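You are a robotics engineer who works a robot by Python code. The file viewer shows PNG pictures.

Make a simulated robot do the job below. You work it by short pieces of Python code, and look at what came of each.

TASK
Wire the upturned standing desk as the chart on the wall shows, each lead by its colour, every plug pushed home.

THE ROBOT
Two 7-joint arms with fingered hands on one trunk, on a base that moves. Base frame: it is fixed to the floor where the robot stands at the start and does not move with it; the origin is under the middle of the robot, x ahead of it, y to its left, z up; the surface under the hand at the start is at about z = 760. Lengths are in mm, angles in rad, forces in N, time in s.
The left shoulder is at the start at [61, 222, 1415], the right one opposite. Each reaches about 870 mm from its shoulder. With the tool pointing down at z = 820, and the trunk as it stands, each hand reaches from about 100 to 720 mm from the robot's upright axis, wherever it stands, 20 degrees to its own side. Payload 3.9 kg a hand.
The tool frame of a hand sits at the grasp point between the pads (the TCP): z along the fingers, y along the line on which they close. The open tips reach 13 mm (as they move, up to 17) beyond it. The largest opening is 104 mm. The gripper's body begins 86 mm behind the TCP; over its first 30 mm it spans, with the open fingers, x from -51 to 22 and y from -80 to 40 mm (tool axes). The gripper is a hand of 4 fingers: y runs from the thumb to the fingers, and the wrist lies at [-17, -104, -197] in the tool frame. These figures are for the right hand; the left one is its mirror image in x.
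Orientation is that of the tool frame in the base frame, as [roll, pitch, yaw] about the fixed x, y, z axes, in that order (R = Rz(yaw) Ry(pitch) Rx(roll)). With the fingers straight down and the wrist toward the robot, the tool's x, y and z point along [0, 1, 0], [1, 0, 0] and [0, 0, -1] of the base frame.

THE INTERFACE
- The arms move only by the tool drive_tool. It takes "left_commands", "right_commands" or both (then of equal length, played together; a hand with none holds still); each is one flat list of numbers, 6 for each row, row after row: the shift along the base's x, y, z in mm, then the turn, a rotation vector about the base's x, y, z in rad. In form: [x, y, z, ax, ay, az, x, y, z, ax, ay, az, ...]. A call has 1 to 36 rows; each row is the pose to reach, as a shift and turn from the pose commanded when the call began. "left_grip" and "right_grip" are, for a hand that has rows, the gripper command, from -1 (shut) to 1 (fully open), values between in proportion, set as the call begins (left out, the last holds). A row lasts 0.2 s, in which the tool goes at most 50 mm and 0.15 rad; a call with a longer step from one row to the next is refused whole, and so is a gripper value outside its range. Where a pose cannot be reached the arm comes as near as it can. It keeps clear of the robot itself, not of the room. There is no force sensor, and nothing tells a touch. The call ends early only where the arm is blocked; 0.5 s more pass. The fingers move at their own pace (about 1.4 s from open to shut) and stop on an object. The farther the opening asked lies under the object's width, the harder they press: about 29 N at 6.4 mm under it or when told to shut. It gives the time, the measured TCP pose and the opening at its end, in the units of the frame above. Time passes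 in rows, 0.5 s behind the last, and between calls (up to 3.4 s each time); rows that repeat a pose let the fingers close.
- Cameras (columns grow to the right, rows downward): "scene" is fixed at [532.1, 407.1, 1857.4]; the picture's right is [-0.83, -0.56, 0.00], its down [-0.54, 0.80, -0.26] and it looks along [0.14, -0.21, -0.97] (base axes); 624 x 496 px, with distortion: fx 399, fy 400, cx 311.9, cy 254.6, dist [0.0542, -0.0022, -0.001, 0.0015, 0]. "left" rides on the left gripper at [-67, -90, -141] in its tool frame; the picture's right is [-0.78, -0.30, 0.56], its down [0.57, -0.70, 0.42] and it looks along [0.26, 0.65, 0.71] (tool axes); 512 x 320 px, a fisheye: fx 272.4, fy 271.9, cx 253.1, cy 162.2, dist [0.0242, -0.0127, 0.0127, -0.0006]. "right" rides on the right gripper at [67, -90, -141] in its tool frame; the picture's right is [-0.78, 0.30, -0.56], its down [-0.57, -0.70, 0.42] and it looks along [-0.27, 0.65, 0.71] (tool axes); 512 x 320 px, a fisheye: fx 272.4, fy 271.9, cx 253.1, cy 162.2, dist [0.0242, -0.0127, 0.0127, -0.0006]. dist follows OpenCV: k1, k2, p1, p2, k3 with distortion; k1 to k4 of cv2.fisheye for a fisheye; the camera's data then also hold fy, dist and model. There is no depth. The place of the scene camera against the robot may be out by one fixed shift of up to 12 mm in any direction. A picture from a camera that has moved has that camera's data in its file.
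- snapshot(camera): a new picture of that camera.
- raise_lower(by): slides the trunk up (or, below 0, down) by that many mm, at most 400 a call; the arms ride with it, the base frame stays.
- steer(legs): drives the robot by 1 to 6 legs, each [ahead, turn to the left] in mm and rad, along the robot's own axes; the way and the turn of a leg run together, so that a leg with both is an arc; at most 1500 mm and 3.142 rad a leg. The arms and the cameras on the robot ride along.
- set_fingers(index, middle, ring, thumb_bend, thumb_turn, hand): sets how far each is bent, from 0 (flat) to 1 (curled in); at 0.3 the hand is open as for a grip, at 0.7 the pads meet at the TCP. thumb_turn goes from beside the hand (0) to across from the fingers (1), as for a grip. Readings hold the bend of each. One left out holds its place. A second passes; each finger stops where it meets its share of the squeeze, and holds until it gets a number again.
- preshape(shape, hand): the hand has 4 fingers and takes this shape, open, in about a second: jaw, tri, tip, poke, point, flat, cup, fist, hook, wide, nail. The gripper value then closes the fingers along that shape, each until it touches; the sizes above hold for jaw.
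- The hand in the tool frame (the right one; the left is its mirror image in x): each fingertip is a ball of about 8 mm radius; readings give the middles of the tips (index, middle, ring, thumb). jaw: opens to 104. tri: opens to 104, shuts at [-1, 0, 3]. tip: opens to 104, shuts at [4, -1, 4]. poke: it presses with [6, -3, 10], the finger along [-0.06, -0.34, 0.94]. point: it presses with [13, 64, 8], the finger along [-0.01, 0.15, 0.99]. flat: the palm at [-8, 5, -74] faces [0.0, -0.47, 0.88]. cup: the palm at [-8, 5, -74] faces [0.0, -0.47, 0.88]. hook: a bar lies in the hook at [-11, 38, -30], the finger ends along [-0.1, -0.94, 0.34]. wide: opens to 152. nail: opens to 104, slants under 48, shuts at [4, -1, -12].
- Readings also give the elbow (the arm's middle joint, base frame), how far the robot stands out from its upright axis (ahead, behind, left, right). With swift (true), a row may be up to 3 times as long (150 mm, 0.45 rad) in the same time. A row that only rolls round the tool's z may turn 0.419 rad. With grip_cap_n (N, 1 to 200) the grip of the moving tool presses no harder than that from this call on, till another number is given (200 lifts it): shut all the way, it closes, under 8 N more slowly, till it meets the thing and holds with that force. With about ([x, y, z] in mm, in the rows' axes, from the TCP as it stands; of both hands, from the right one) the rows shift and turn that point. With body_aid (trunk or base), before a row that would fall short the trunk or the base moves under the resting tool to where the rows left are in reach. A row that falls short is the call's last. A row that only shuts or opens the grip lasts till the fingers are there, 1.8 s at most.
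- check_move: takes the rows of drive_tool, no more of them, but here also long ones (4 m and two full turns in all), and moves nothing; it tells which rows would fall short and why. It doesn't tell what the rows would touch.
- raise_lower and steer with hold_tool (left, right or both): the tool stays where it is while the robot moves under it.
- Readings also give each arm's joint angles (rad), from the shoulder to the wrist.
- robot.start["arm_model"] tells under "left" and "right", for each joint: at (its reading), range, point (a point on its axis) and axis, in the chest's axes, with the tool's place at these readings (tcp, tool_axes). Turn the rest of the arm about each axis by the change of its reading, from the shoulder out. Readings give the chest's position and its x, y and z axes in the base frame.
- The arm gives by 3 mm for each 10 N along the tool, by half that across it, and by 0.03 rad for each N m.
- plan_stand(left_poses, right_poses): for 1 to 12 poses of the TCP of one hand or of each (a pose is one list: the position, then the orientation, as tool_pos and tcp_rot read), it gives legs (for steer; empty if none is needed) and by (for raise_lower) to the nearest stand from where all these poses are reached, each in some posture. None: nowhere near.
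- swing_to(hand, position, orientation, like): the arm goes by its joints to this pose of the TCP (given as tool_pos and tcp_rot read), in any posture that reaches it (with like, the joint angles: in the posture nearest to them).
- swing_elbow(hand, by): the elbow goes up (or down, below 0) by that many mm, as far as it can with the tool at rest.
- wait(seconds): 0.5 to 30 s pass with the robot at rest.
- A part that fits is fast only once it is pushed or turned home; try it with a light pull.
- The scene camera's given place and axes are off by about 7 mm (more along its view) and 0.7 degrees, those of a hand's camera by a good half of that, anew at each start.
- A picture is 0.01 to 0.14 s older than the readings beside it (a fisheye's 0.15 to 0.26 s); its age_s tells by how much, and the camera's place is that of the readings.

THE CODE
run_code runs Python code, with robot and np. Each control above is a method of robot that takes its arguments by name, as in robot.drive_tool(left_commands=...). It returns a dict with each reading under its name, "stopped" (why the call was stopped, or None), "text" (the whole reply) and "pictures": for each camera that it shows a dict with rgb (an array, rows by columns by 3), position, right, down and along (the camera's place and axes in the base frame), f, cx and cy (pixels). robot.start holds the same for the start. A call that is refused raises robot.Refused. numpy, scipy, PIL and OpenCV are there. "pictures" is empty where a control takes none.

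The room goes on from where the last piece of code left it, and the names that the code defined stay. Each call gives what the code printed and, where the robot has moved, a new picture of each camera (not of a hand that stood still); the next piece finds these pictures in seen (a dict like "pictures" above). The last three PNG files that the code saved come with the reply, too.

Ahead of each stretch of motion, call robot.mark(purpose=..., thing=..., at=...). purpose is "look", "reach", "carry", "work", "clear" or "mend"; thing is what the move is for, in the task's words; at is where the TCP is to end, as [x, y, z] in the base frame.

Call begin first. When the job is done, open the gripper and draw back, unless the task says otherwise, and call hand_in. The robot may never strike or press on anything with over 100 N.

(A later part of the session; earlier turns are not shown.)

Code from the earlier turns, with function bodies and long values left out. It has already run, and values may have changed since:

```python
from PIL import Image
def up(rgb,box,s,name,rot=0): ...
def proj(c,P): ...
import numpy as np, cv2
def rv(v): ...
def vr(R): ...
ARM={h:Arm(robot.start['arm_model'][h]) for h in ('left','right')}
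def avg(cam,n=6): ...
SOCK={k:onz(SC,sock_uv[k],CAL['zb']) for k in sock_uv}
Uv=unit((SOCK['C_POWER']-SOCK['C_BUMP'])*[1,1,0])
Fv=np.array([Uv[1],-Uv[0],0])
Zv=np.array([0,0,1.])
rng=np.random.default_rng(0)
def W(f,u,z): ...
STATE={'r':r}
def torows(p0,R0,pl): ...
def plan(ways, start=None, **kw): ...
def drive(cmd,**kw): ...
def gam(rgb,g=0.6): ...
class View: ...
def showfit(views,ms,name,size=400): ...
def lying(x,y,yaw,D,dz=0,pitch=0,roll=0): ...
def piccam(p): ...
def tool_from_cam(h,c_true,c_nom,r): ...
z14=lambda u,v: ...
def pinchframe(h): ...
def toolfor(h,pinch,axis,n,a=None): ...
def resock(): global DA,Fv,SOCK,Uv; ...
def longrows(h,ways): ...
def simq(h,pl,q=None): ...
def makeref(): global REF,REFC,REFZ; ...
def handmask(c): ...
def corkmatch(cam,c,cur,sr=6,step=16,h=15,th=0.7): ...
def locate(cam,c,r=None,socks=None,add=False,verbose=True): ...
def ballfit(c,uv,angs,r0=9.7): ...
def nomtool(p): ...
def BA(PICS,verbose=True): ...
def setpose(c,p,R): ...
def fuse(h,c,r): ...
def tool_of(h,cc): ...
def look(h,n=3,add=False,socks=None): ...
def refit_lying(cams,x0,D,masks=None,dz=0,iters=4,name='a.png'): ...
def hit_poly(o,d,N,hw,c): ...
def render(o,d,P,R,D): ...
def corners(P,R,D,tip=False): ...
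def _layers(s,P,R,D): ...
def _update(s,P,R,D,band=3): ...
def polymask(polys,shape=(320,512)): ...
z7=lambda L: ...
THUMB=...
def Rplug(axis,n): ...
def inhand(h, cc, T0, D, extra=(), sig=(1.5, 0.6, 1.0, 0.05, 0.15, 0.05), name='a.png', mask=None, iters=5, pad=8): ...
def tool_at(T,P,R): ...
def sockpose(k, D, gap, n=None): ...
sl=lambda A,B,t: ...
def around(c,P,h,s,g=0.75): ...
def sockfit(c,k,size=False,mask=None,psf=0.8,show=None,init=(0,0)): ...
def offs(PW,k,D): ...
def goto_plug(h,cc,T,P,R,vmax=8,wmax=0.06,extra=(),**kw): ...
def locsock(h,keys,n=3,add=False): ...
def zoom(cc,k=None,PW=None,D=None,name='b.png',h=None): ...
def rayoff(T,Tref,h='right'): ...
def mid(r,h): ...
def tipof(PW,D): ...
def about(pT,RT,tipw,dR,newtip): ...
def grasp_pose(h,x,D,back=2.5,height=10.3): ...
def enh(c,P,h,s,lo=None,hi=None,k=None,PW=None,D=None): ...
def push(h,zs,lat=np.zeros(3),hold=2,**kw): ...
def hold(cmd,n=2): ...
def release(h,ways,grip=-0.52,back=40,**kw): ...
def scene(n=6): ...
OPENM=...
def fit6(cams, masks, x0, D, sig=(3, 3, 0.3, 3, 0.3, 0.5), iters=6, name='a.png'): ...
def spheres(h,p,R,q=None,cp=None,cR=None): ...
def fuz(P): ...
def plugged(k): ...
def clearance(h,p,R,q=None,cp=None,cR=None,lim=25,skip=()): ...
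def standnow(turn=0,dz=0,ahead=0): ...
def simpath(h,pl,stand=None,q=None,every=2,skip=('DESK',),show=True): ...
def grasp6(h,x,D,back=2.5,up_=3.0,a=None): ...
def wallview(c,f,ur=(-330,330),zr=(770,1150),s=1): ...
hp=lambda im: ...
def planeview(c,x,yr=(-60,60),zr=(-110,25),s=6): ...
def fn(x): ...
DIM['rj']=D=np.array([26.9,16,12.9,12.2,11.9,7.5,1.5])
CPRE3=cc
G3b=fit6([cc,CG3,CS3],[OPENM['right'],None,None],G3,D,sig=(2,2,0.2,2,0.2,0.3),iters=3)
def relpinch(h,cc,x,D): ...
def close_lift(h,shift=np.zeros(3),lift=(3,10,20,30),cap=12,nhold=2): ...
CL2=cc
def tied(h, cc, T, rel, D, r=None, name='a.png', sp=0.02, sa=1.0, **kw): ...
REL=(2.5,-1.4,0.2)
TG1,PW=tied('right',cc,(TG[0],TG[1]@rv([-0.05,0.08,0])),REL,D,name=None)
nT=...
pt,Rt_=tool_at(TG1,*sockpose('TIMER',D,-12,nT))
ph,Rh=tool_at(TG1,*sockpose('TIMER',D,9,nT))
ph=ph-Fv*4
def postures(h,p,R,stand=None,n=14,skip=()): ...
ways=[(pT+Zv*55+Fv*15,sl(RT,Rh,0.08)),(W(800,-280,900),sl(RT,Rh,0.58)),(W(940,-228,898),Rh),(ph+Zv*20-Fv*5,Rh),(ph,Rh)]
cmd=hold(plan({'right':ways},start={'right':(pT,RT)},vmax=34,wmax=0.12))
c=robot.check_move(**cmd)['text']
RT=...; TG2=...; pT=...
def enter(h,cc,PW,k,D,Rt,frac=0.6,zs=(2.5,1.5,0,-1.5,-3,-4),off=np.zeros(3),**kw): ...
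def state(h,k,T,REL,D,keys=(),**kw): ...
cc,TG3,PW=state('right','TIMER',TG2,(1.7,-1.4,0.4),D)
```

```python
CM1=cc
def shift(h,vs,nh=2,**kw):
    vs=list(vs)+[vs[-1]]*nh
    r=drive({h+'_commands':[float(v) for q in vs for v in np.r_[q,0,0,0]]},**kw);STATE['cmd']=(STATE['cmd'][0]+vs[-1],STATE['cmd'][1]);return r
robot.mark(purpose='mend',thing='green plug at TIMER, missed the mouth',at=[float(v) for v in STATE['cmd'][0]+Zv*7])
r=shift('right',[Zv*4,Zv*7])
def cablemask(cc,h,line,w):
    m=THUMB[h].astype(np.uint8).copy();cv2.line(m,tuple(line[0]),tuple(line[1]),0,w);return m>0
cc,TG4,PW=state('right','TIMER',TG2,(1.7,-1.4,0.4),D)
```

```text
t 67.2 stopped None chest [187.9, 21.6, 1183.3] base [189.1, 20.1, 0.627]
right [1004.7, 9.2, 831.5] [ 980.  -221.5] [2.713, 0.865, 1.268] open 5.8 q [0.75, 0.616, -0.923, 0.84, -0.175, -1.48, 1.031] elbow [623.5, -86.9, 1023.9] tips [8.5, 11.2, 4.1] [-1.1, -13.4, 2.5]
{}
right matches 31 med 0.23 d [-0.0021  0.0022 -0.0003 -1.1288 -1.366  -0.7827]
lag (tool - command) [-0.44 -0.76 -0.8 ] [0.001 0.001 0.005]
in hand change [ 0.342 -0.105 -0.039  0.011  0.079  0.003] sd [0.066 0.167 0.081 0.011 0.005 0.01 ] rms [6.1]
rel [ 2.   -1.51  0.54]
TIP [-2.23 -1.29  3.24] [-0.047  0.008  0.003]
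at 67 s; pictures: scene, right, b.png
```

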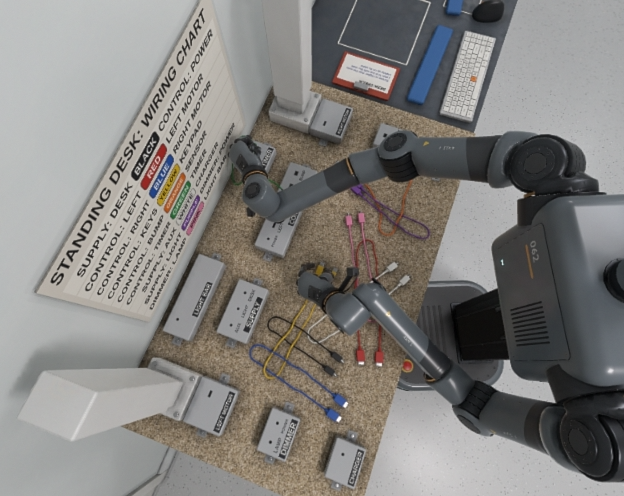

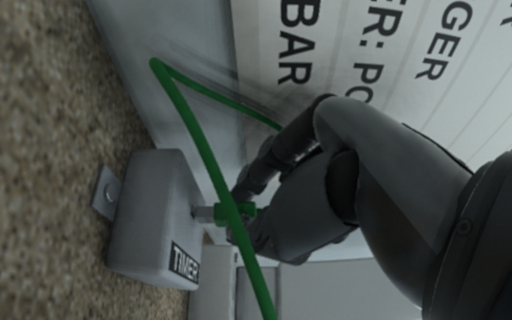

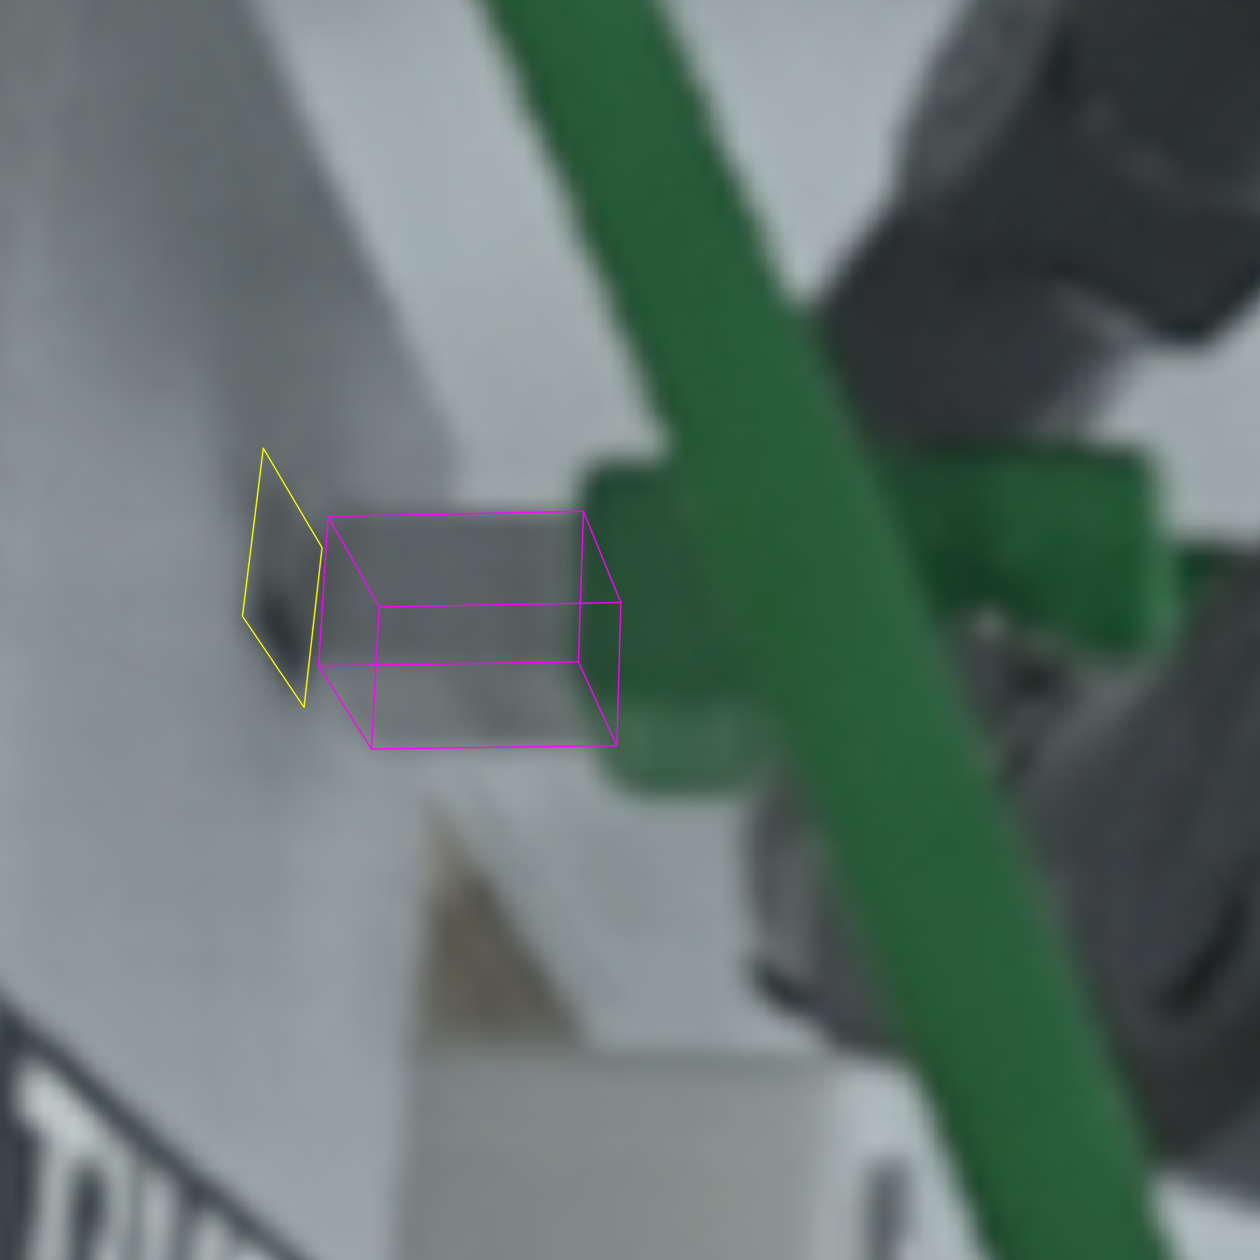

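```python
CM2=cc; CM2['rgb']=avg('right',8)['rgb']
u,v=proj(CM2,PW[0]+PW[1][:,0]*12); zz=lambda L:np.array(L)/14+[u-45,v-45]
mc=THUMB['right']&polymask([zz([(450,0),(690,0),(1200,1260),(975,1260),(770,760),(640,420)])])
freeP=(2,0.3,0.3,0.1,0.1,0.2)
Tpre,_,_=relpinch('right',CPRE3,G3b,D)
Ta,_=inhand('right',CPRE3,Tpre,D,sig=freeP,mask=THUMB['right']&OPENM['right'],name=None,iters=6)
Tb,_=inhand('right',CL2,TG1,D,sig=freeP,name=None,iters=6)
Tc,PWc=inhand('right',CM2,TG4,D,sig=freeP,mask=mc,iters=7)
for T_ in (Ta,Tb,Tc): print(np.round(vr(Tpre[1].T@T_[1]),3),np.round(Tpre[1].T@(T_[0]-Tpre[0]),2))
print(offs(PWc,'TIMER',D))
Image.fromarray(np.hstack([enh(CM2,PWc[0]+PWc[1][:,0]*8,36,11,20,150,'TIMER'),enh(CL2,(lambda pr:pr[0]+pr[1]@(Tb[0]+Tb[1][:,0]*8))(tool_of('right',CL2)),36,11,20,170)])).save('b.png')
```

```text
pinch rel plug [-2.92  2.52 -0.63] height 11.44 ball line [-0.005 -0.035  0.999]
in hand change [-0.032 -0.09   0.11  -0.008  0.     0.   ] sd [0.077 0.207 0.101 0.013 0.006 0.011] rms [5.6]
in hand change [-0.129  0.109  0.038 -0.003 -0.006 -0.028] sd [0.07  0.214 0.122 0.014 0.007 0.011] rms [5.4]
in hand change [-0.041 -0.127  0.044  0.03  -0.004 -0.008] sd [0.07  0.205 0.104 0.012 0.006 0.013] rms [6.0]
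[-0.008  0.     0.   ] [-0.03 -0.09  0.11]
[-0.047  0.088 -0.048] [-0.5   1.03 -0.62]
[-0.015  0.114 -0.018] [-0.95  0.93 -0.98]
(array([-2.09, -1.63,  3.27]), array([-0.043, -0.   , -0.027]))
at 67 s; pictures: a.png, b.png
```

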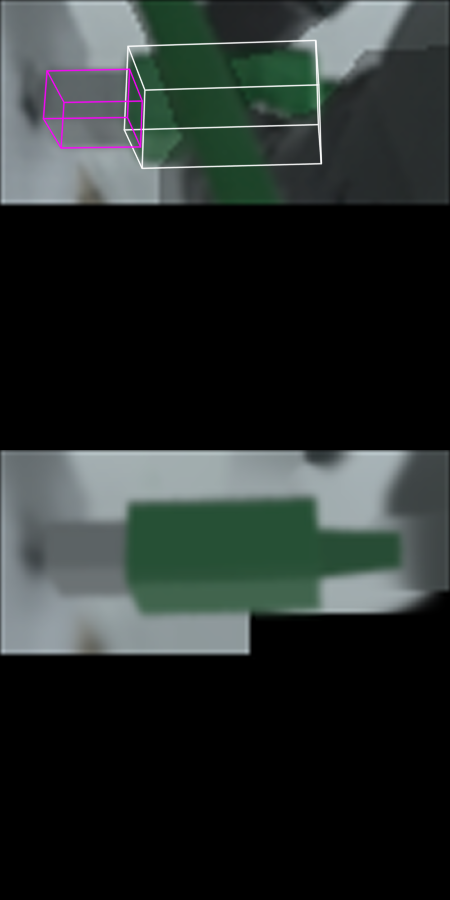

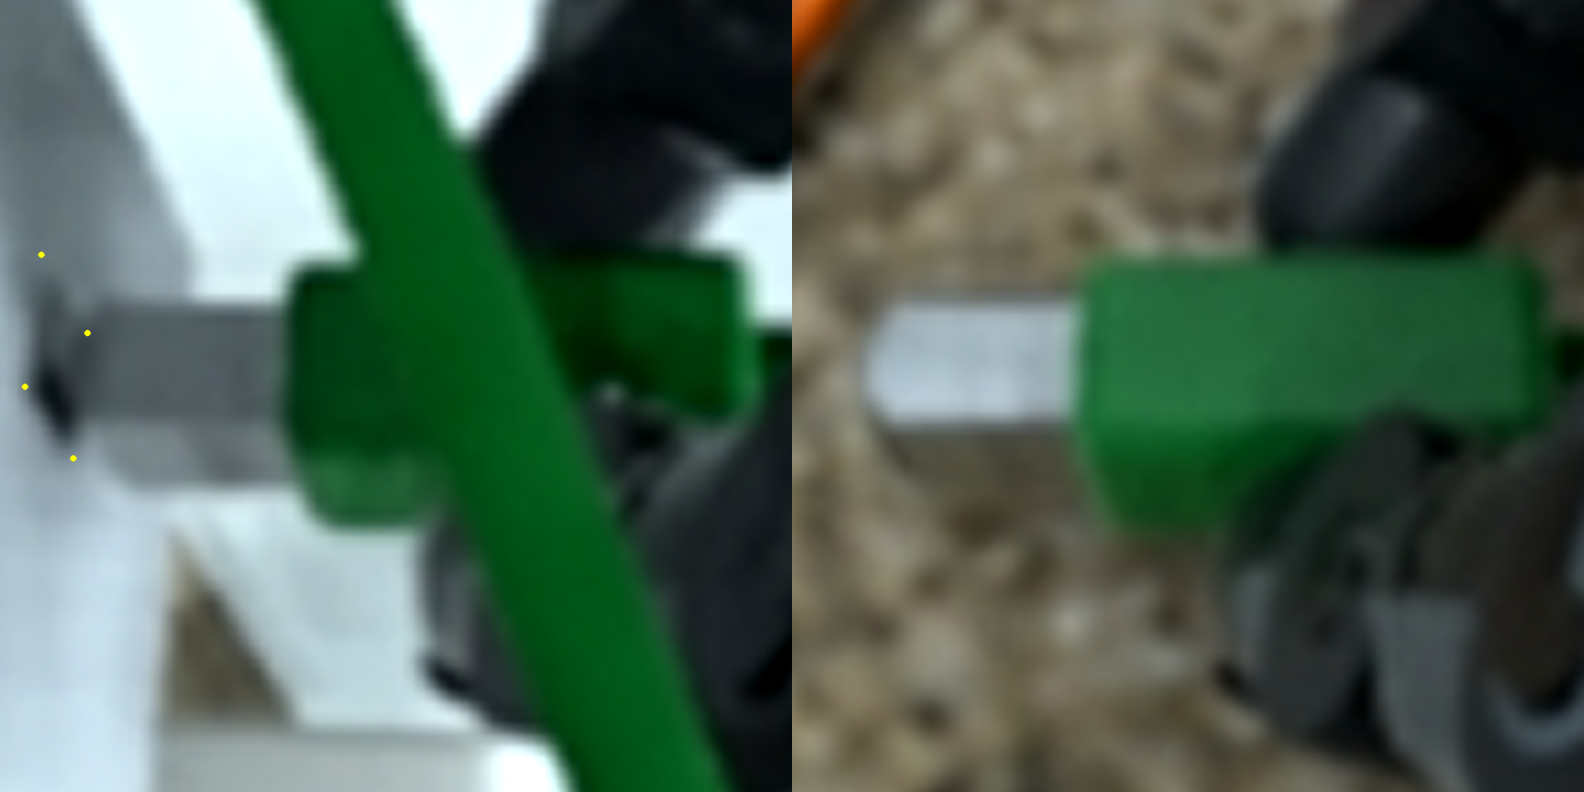

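```python
Rt_lean=rv(Uv*-0.02)@Rplug(-Zv,nT); print(Rt_lean[:,0]@Fv)
robot.mark(purpose='work',thing='green plug into TIMER',at=[float(v) for v in pt])
r=enter('right',CM2,PWc,'TIMER',D,Rt_lean,frac=0.9,zs=(2.5,2,1,0,-1,-1.8),off=W(0.3,0,0))
cc,TG5,PW=state('right','TIMER',Tc,(1.8,-1.4,0.4),D)
```

```text
0.01999866669333308
t 69.3 stopped None chest [187.7, 21.6, 1183.4] base [189.1, 20.1, 0.627]
right [1003.7, 10.2, 828.7] [ 979.3 -220.3] [2.641, 0.836, 1.232] open 5.8 q [0.728, 0.623, -0.934, 0.86, -0.216, -1.468, 1.093] elbow [622.0, -91.6, 1017.6] tips [7.5, 9.9, 3.7] [-1.1, -13.4, 2.5]
{}
right matches 23 med 0.18 d [-0.0008  0.0026 -0.001  -1.1869 -1.7516 -0.143 ]
lag (tool - command) [0.12 0.05 1.67] [-0.001  0.001 -0.005]
in hand change [ 0.349  0.003  0.44  -0.037 -0.003 -0.002] sd [0.061 0.157 0.087 0.011 0.005 0.009] rms [6.8]
rel [ 2.15 -1.42  0.78]
TIP [-0.12  0.16 -0.02] [ 0.016 -0.003  0.03 ]
at 69 s; pictures: scene, right, b.png
```

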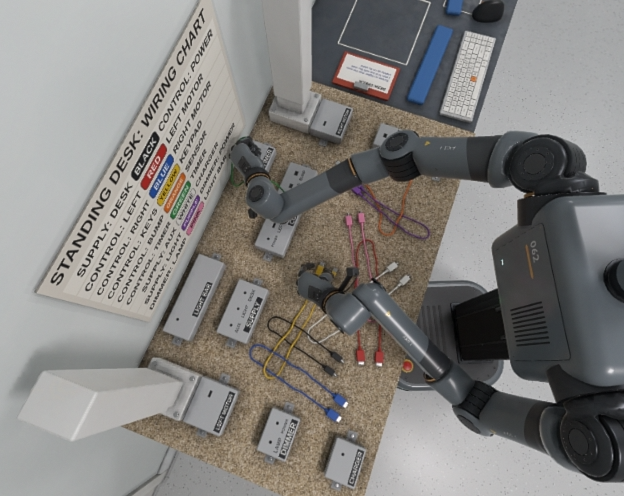

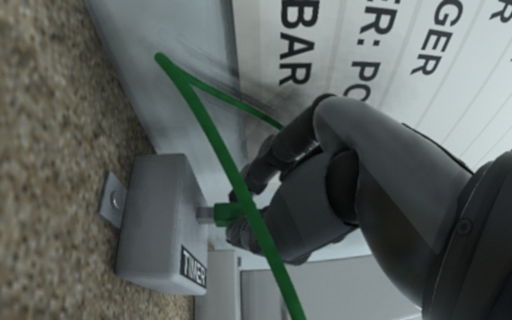

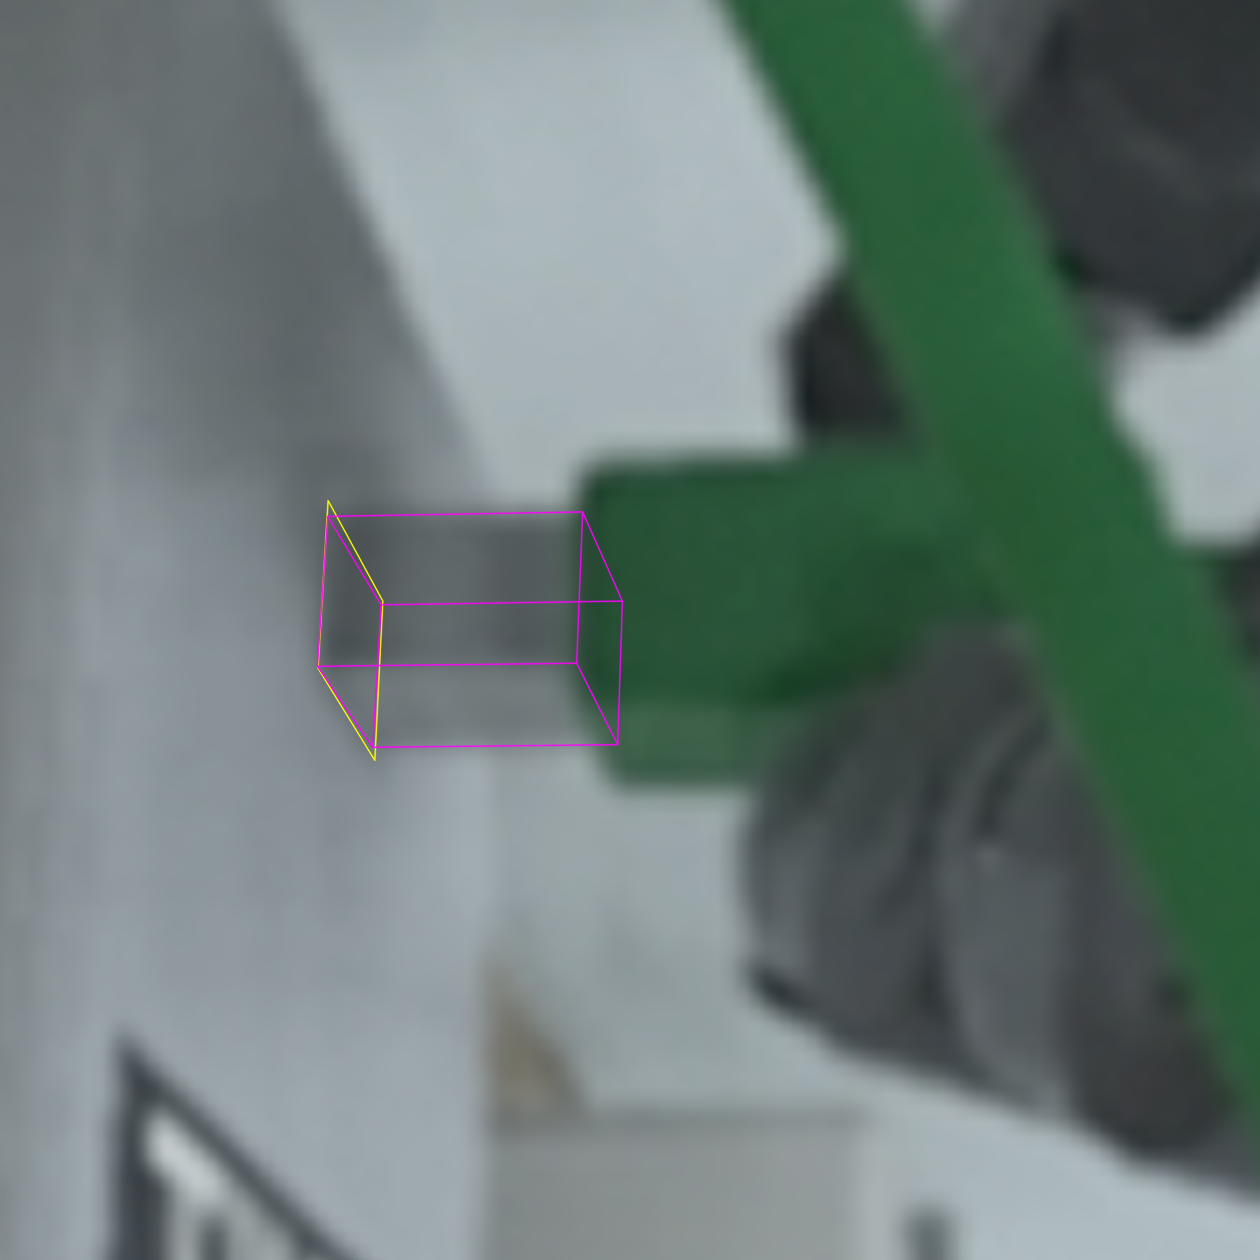

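```python
r=shift('right',[-Zv*1,-Zv*2,-Zv*3])
cc,TG6,PW=state('right','TIMER',TG5,(1.8,-1.4,0.5),D)
```

```text
t 70.8 stopped None chest [187.5, 21.6, 1183.4] base [189.1, 20.1, 0.627]
right [1004.5, 11.8, 826.4] [ 980.4 -219. ] [2.641, 0.832, 1.232] open 5.2 q [0.73, 0.618, -0.937, 0.848, -0.218, -1.463, 1.098] elbow [621.2, -88.0, 1018.8] tips [8.3, 11.0, 4.1] [-1.5, -12.3, 2.9]
{}
right matches 22 med 0.2 d [ 0.0005  0.0006 -0.003  -1.3218 -0.5756  0.1122]
lag (tool - command) [0.31 0.71 2.28] [ 0.001  0.001 -0.003]
in hand change [-0.941  0.034 -0.134  0.006  0.031 -0.024] sd [0.08  0.173 0.097 0.014 0.008 0.013] rms [7.5]
rel [ 0.88 -1.34  0.4 ]
TIP [-0.03 -0.12 -1.14] [-0.015 -0.026  0.025]
at 71 s; pictures: scene, b.png
```

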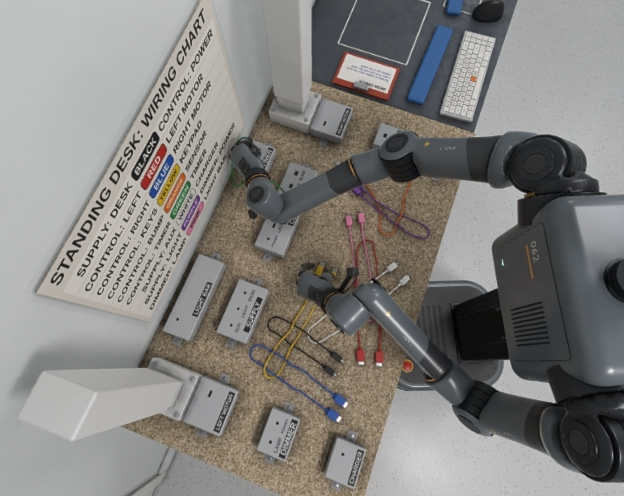

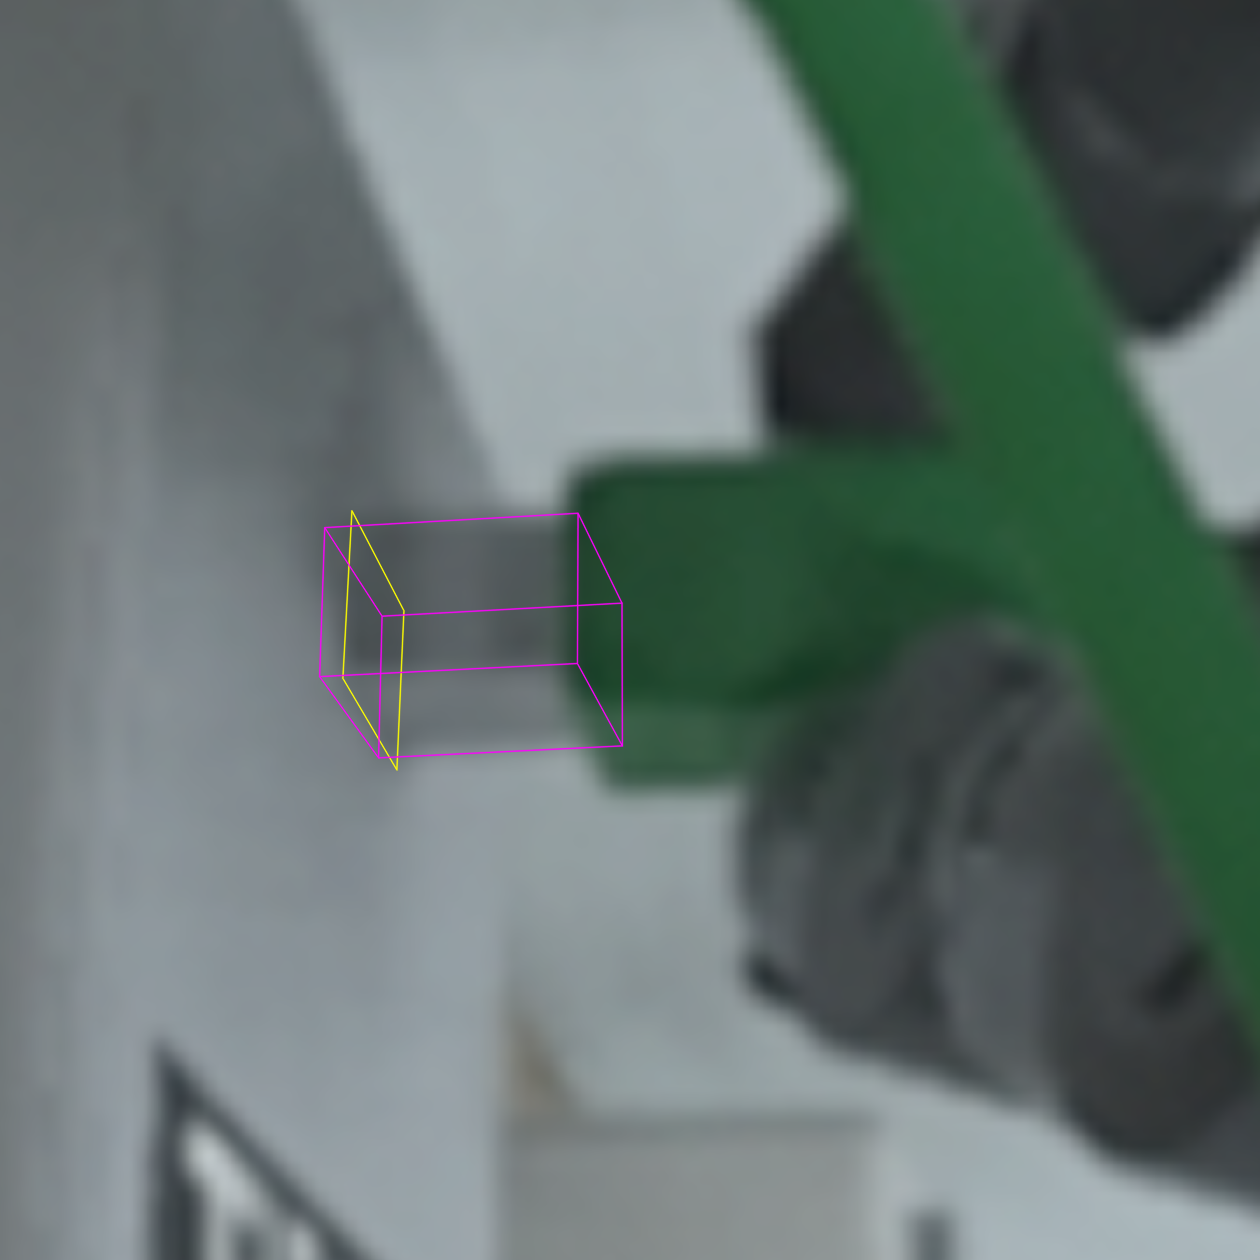

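```python
r=shift('right',[-Zv*1.5,-Zv*3.2,-Zv*5],grip_cap_n=17)
mfront=THUMB['right'].copy(); mfront[:,232:]=False
cc,TG7,PW=state('right','TIMER',TG5,(1.8,-1.4,0.5),D,mask=mfront)
```

```text
t 71.9 stopped None chest [187.6, 21.8, 1183.3] base [189.1, 20.1, 0.627]
right [1004.6, 12.9, 821.8] [ 980.8 -217.9] [2.637, 0.833, 1.228] open 5.6 q [0.735, 0.602, -0.942, 0.817, -0.22, -1.45, 1.11] elbow [620.3, -82.2, 1014.9] tips [7.6, 10.1, 4.5] [-3.0, -11.5, 2.3]
{}
right matches 21 med 0.21 d [ 0.0001  0.0029 -0.0019 -1.0594 -1.5161  0.465 ]
lag (tool - command) [0.67 1.08 3.31] [-0.001 -0.002 -0.006]
in hand change [-0.915  0.005  0.251  0.006  0.021 -0.024] sd [0.103 0.185 0.146 0.018 0.013 0.015] rms [9.1]
rel [ 0.9  -1.37  0.78]
TIP [ 0.63 -0.35 -4.27] [-0.001 -0.028  0.022]
at 72 s; pictures: scene, right, b.png
```

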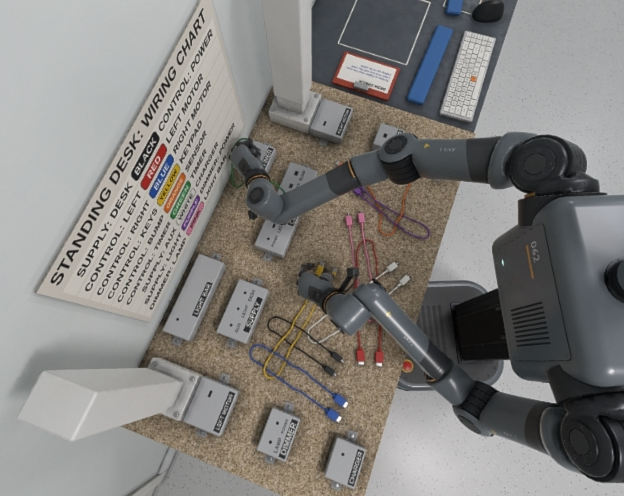

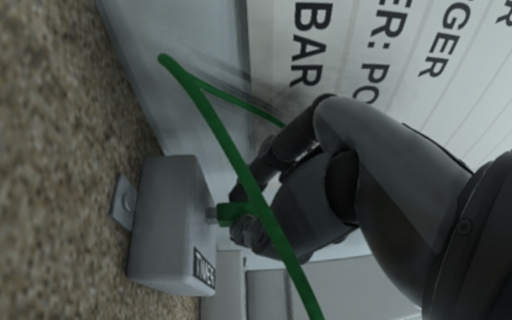

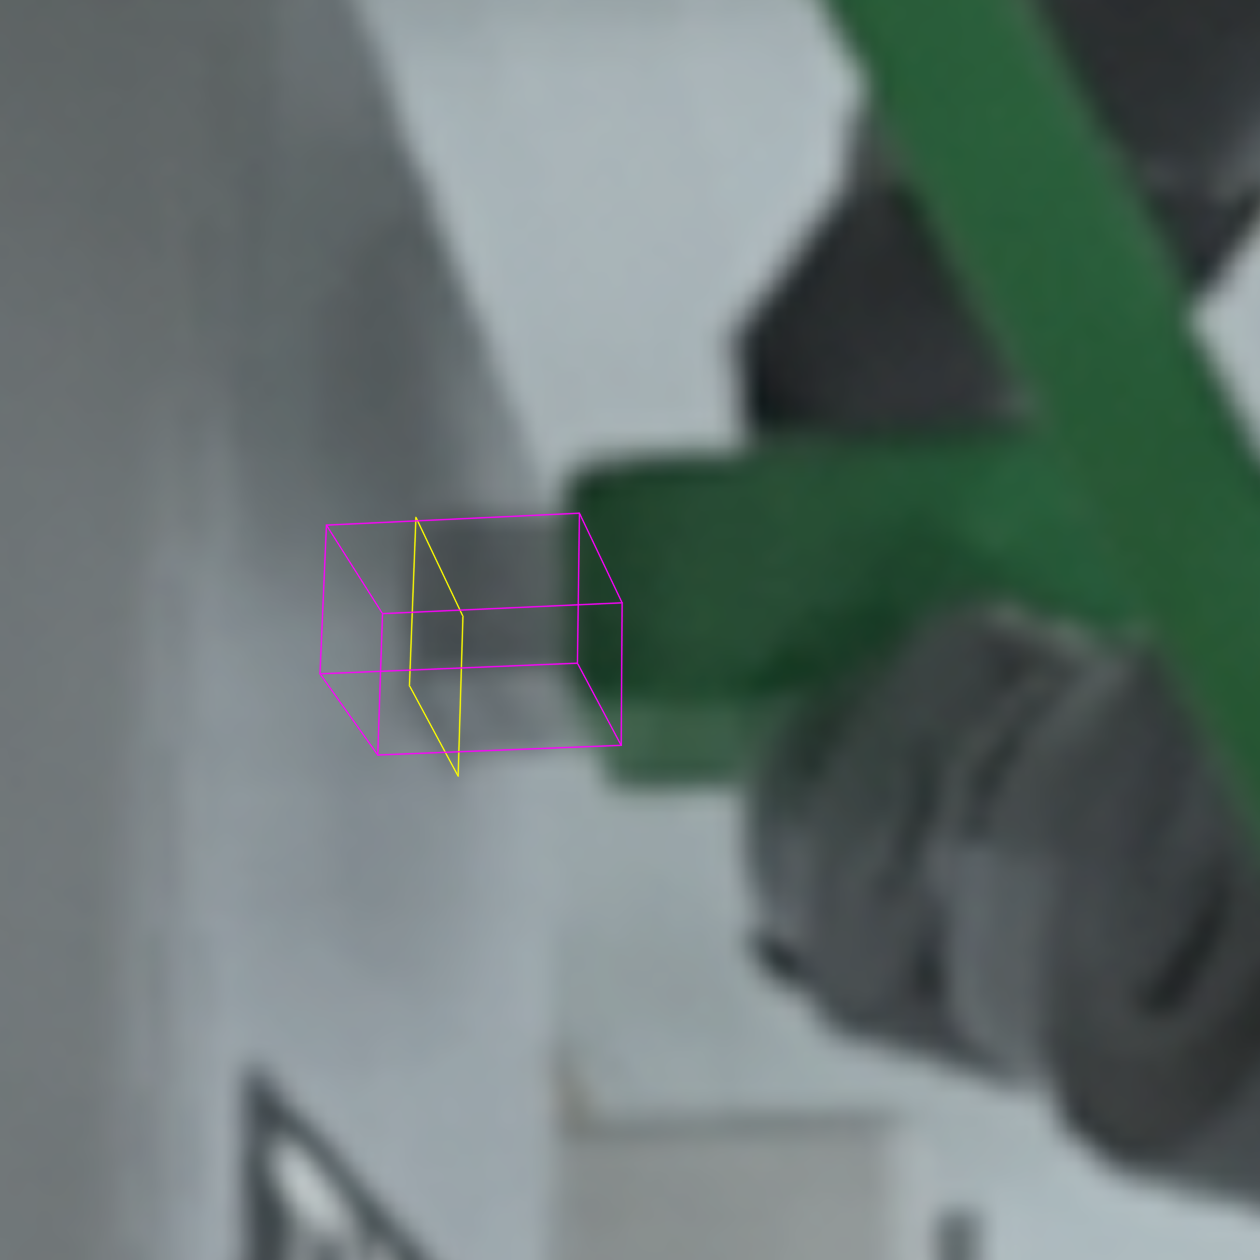

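```python
lat=W(-0.6,-0.8,0)
r=shift('right',[lat*0.3-Zv*2.5,lat*0.6-Zv*5,lat-Zv*7.5,lat-Zv*9.5,lat-Zv*11],nh=3,grip_cap_n=20)
cc,TG8,PW=state('right','TIMER',TG7,(0.9,-1.4,0.5),D,mask=mfront)
```

```text
t 73.6 stopped None chest [184.6, 23.2, 1183.1] base [189.1, 20.1, 0.627]
right [1004.5, 13.1, 818.6] [ 980.7 -217.7] [2.625, 0.829, 1.222] open 5.3 q [0.74, 0.586, -0.951, 0.782, -0.227, -1.436, 1.126] elbow [619.4, -83.0, 1015.1] tips [7.6, 10.1, 4.5] [-4.0, -9.1, 2.0]
{}
right matches 23 med 0.16 d [-0.0032  0.0012 -0.0028 -1.4944 -1.1219  0.1117]
lag (tool - command) [0.82 2.73 9.54] [-0.002 -0.007 -0.007]
in hand change [-1.443 -0.071 -0.139  0.     0.013 -0.023] sd [0.119 0.193 0.17  0.022 0.015 0.017] rms [10.1]
rel [-0.51 -1.48  0.35]
TIP [ 0.53 -0.57 -6.71] [-0.008 -0.052  0.021]
at 74 s; pictures: scene, right, b.png
```

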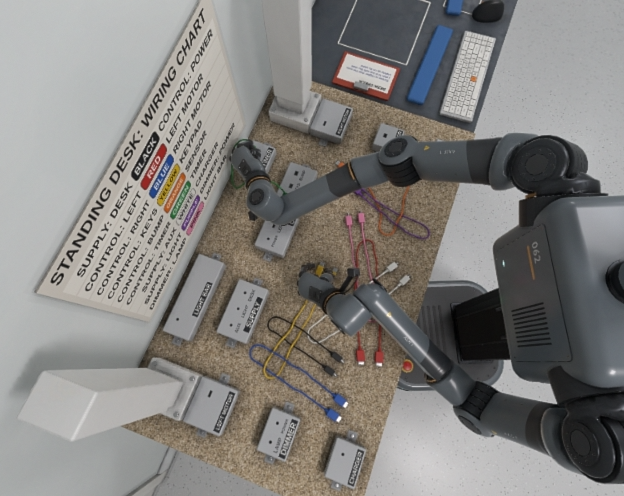

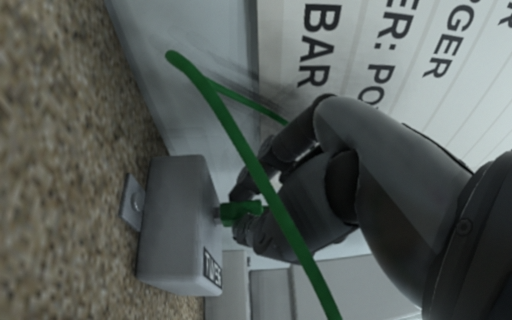

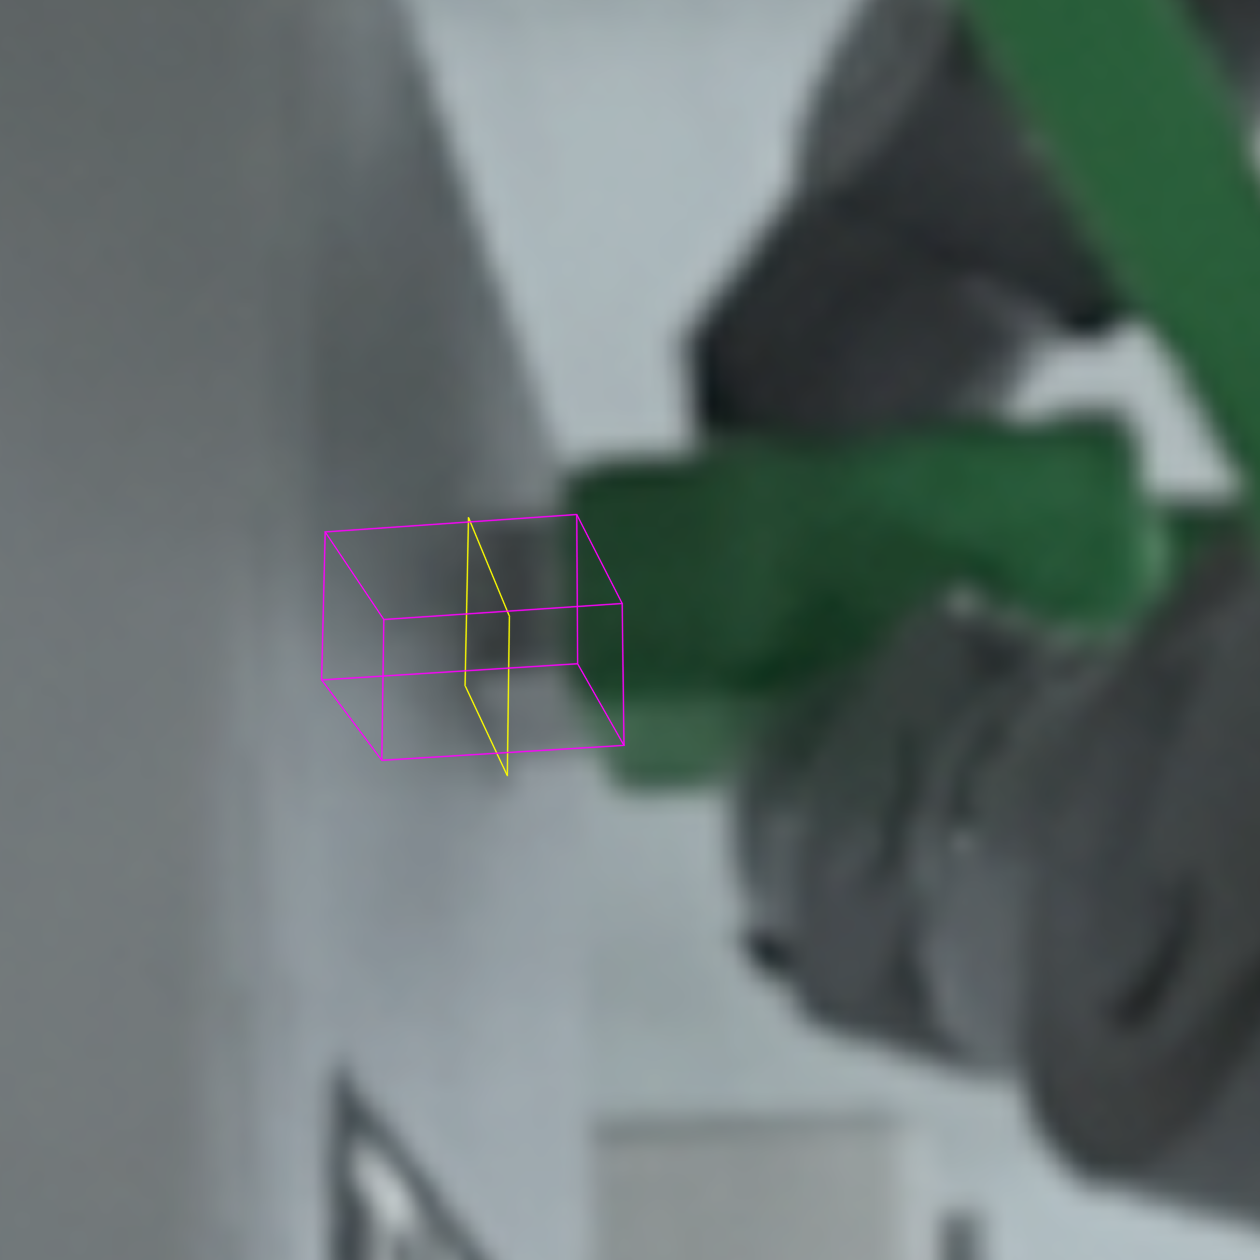

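```python
CJ=cc; CJ['rgb']=avg('right',6)['rgb']
u,v=proj(CJ,PW[0]+PW[1][:,0]*12)
mj=polymask([zz([(720,1000),(730,780),(810,700),(900,610),(960,580),(1050,625),(1120,630),(1170,590),(1240,520),(1260,1260),(720,1260)]),zz([(670,300),(690,445),(1000,425),(1060,330),(900,0)])])
Tj,PWj=inhand('right',CJ,TG8,D,sig=(2,0.3,0.3,0.1,0.1,0.1),mask=mj,iters=7); print(offs(PWj,'TIMER',D))
r=STATE['r'];cp,cR=standnow();pT,RT=tool_of('right',CJ)
print(clearance('right',pT,RT,np.array(r['right_joint angles']),cp,cR,lim=40))
print([(n_,np.round(fuz(pT+RT@np.array(P_)),1).tolist()) for n_,P_ in (('PIP',(12,32.5,-35)),('MCP',(14,30,-78)),('cam',(67,-90,-141)))])
cl=look('left'); up(gam(cl['rgb'],0.8),(200,0,512,180),5,'b.png')
```

```text
in hand change [ 0.078 -0.153  0.244 -0.007 -0.019 -0.09 ] sd [0.079 0.233 0.106 0.014 0.007 0.015] rms [8.4]
(array([ 1.33, -3.  , -6.56]), array([ 0.014, -0.141,  0.029]))
{'CONTROL': ('j6', 12), 'TIMERBOX': ('th1', 5), 'WALL': ('idx3', 4), 'DESK': ('cam', 37), 'P_C_TIMER': ('j6', 20), 'Q_C_TIMER': ('j6', 16)}
[('PIP', [1014.3, -188.4, 839.1]), ('MCP', [1010.3, -152.1, 861.9]), ('cam', [915.1, -50.3, 819.9])]
left matches 319 med 0.09 d [-0.0009  0.0022 -0.0018 -0.5832 -1.0944  1.6475]
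at 74 s; pictures: a.png, b.png
```

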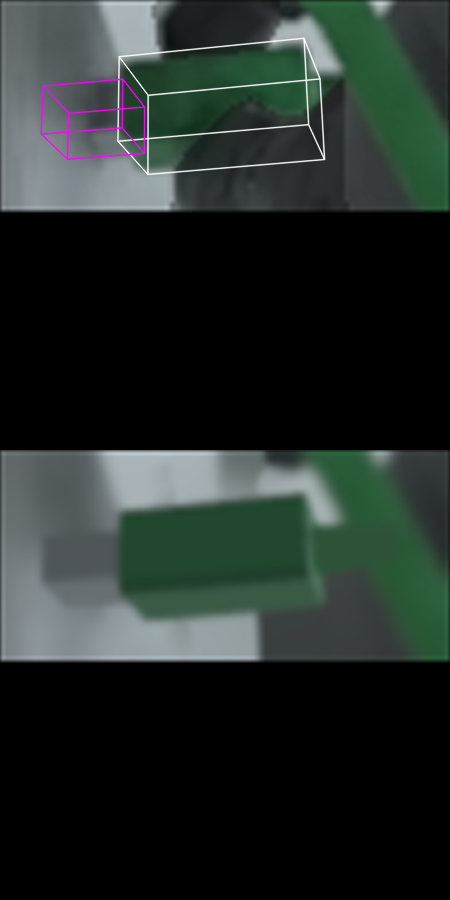

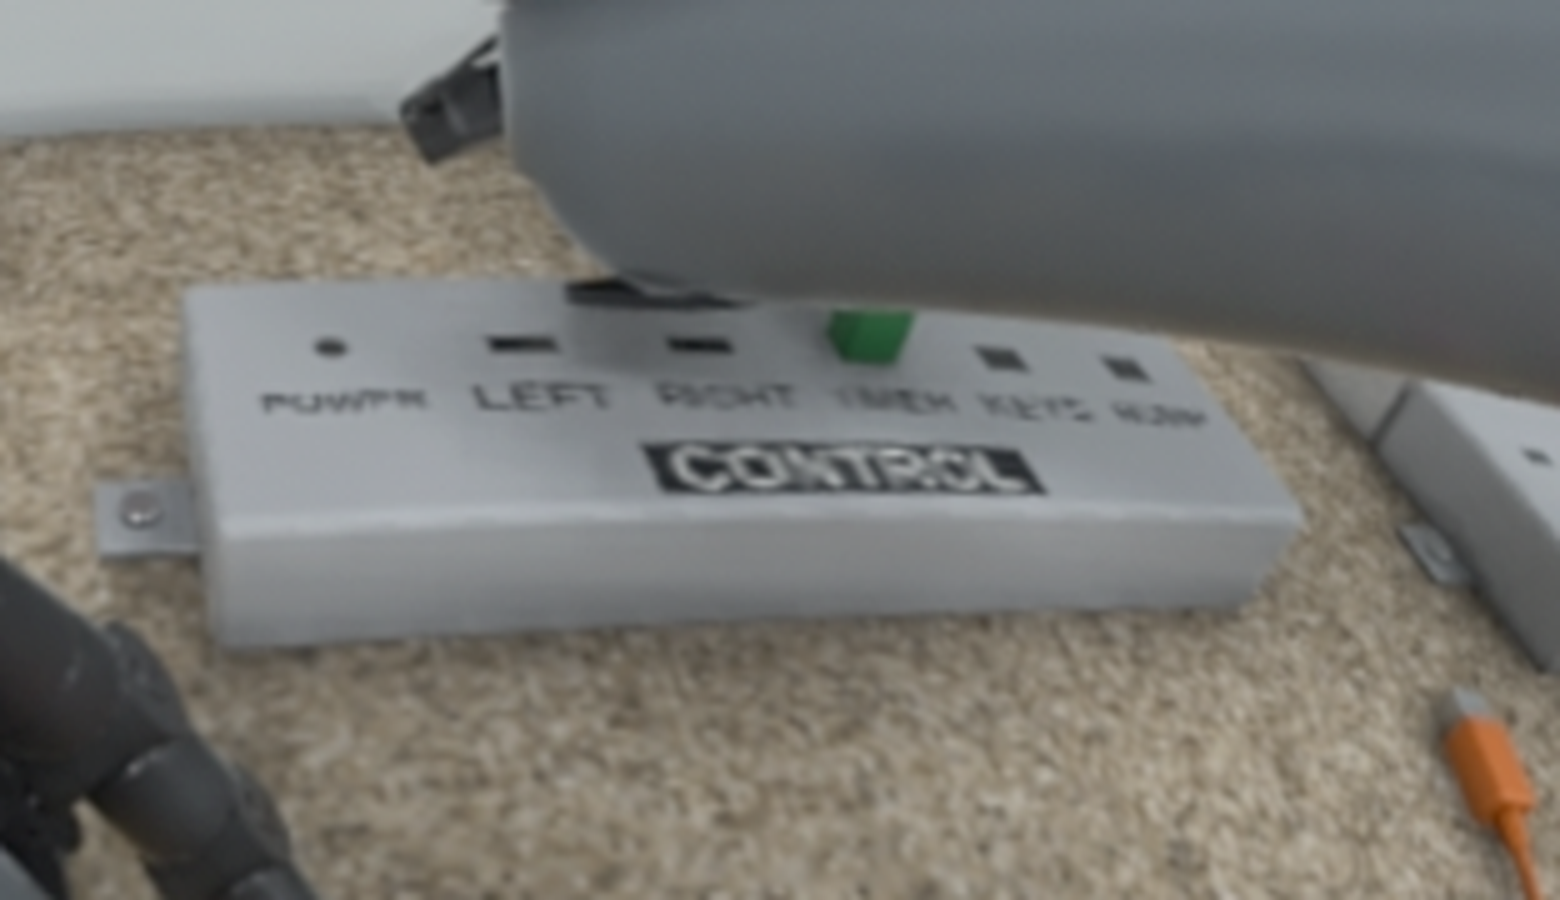

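```python
r=shift('right',[W(0,-1,0.5),W(0,-2,0.5),W(0,-2.6,0)],nh=3)
cc,TG9,PW=state('right','TIMER',Tj,(-0.5,-1.4,0.5),D,mask=mj,sp=0.1)
```

```text
t 74.9 stopped None chest [184.5, 23.4, 1183.1] base [189.1, 20.1, 0.627]
right [1005.2, 12.5, 818.5] [ 981.3 -218.4] [2.627, 0.83, 1.225] open 5.6 q [0.735, 0.592, -0.948, 0.792, -0.227, -1.436, 1.124] elbow [619.7, -81.9, 1016.2] tips [7.6, 10.1, 4.5] [-2.2, -9.6, 1.5]
{}
right matches 19 med 0.13 d [-0.0012 -0.0001 -0.0015 -1.7058 -1.1542 -0.252 ]
lag (tool - command) [0.75 4.5  9.73] [-0.    -0.007 -0.003]
in hand change [ 0.133 -0.245 -0.025 -0.009 -0.006  0.007] sd [0.081 0.166 0.084 0.011 0.007 0.016] rms [7.2]
rel [-0.38 -1.65  0.46]
TIP [ 1.39 -2.8  -6.92] [ 0.02  -0.132  0.043]
at 75 s; pictures: scene, b.png
```

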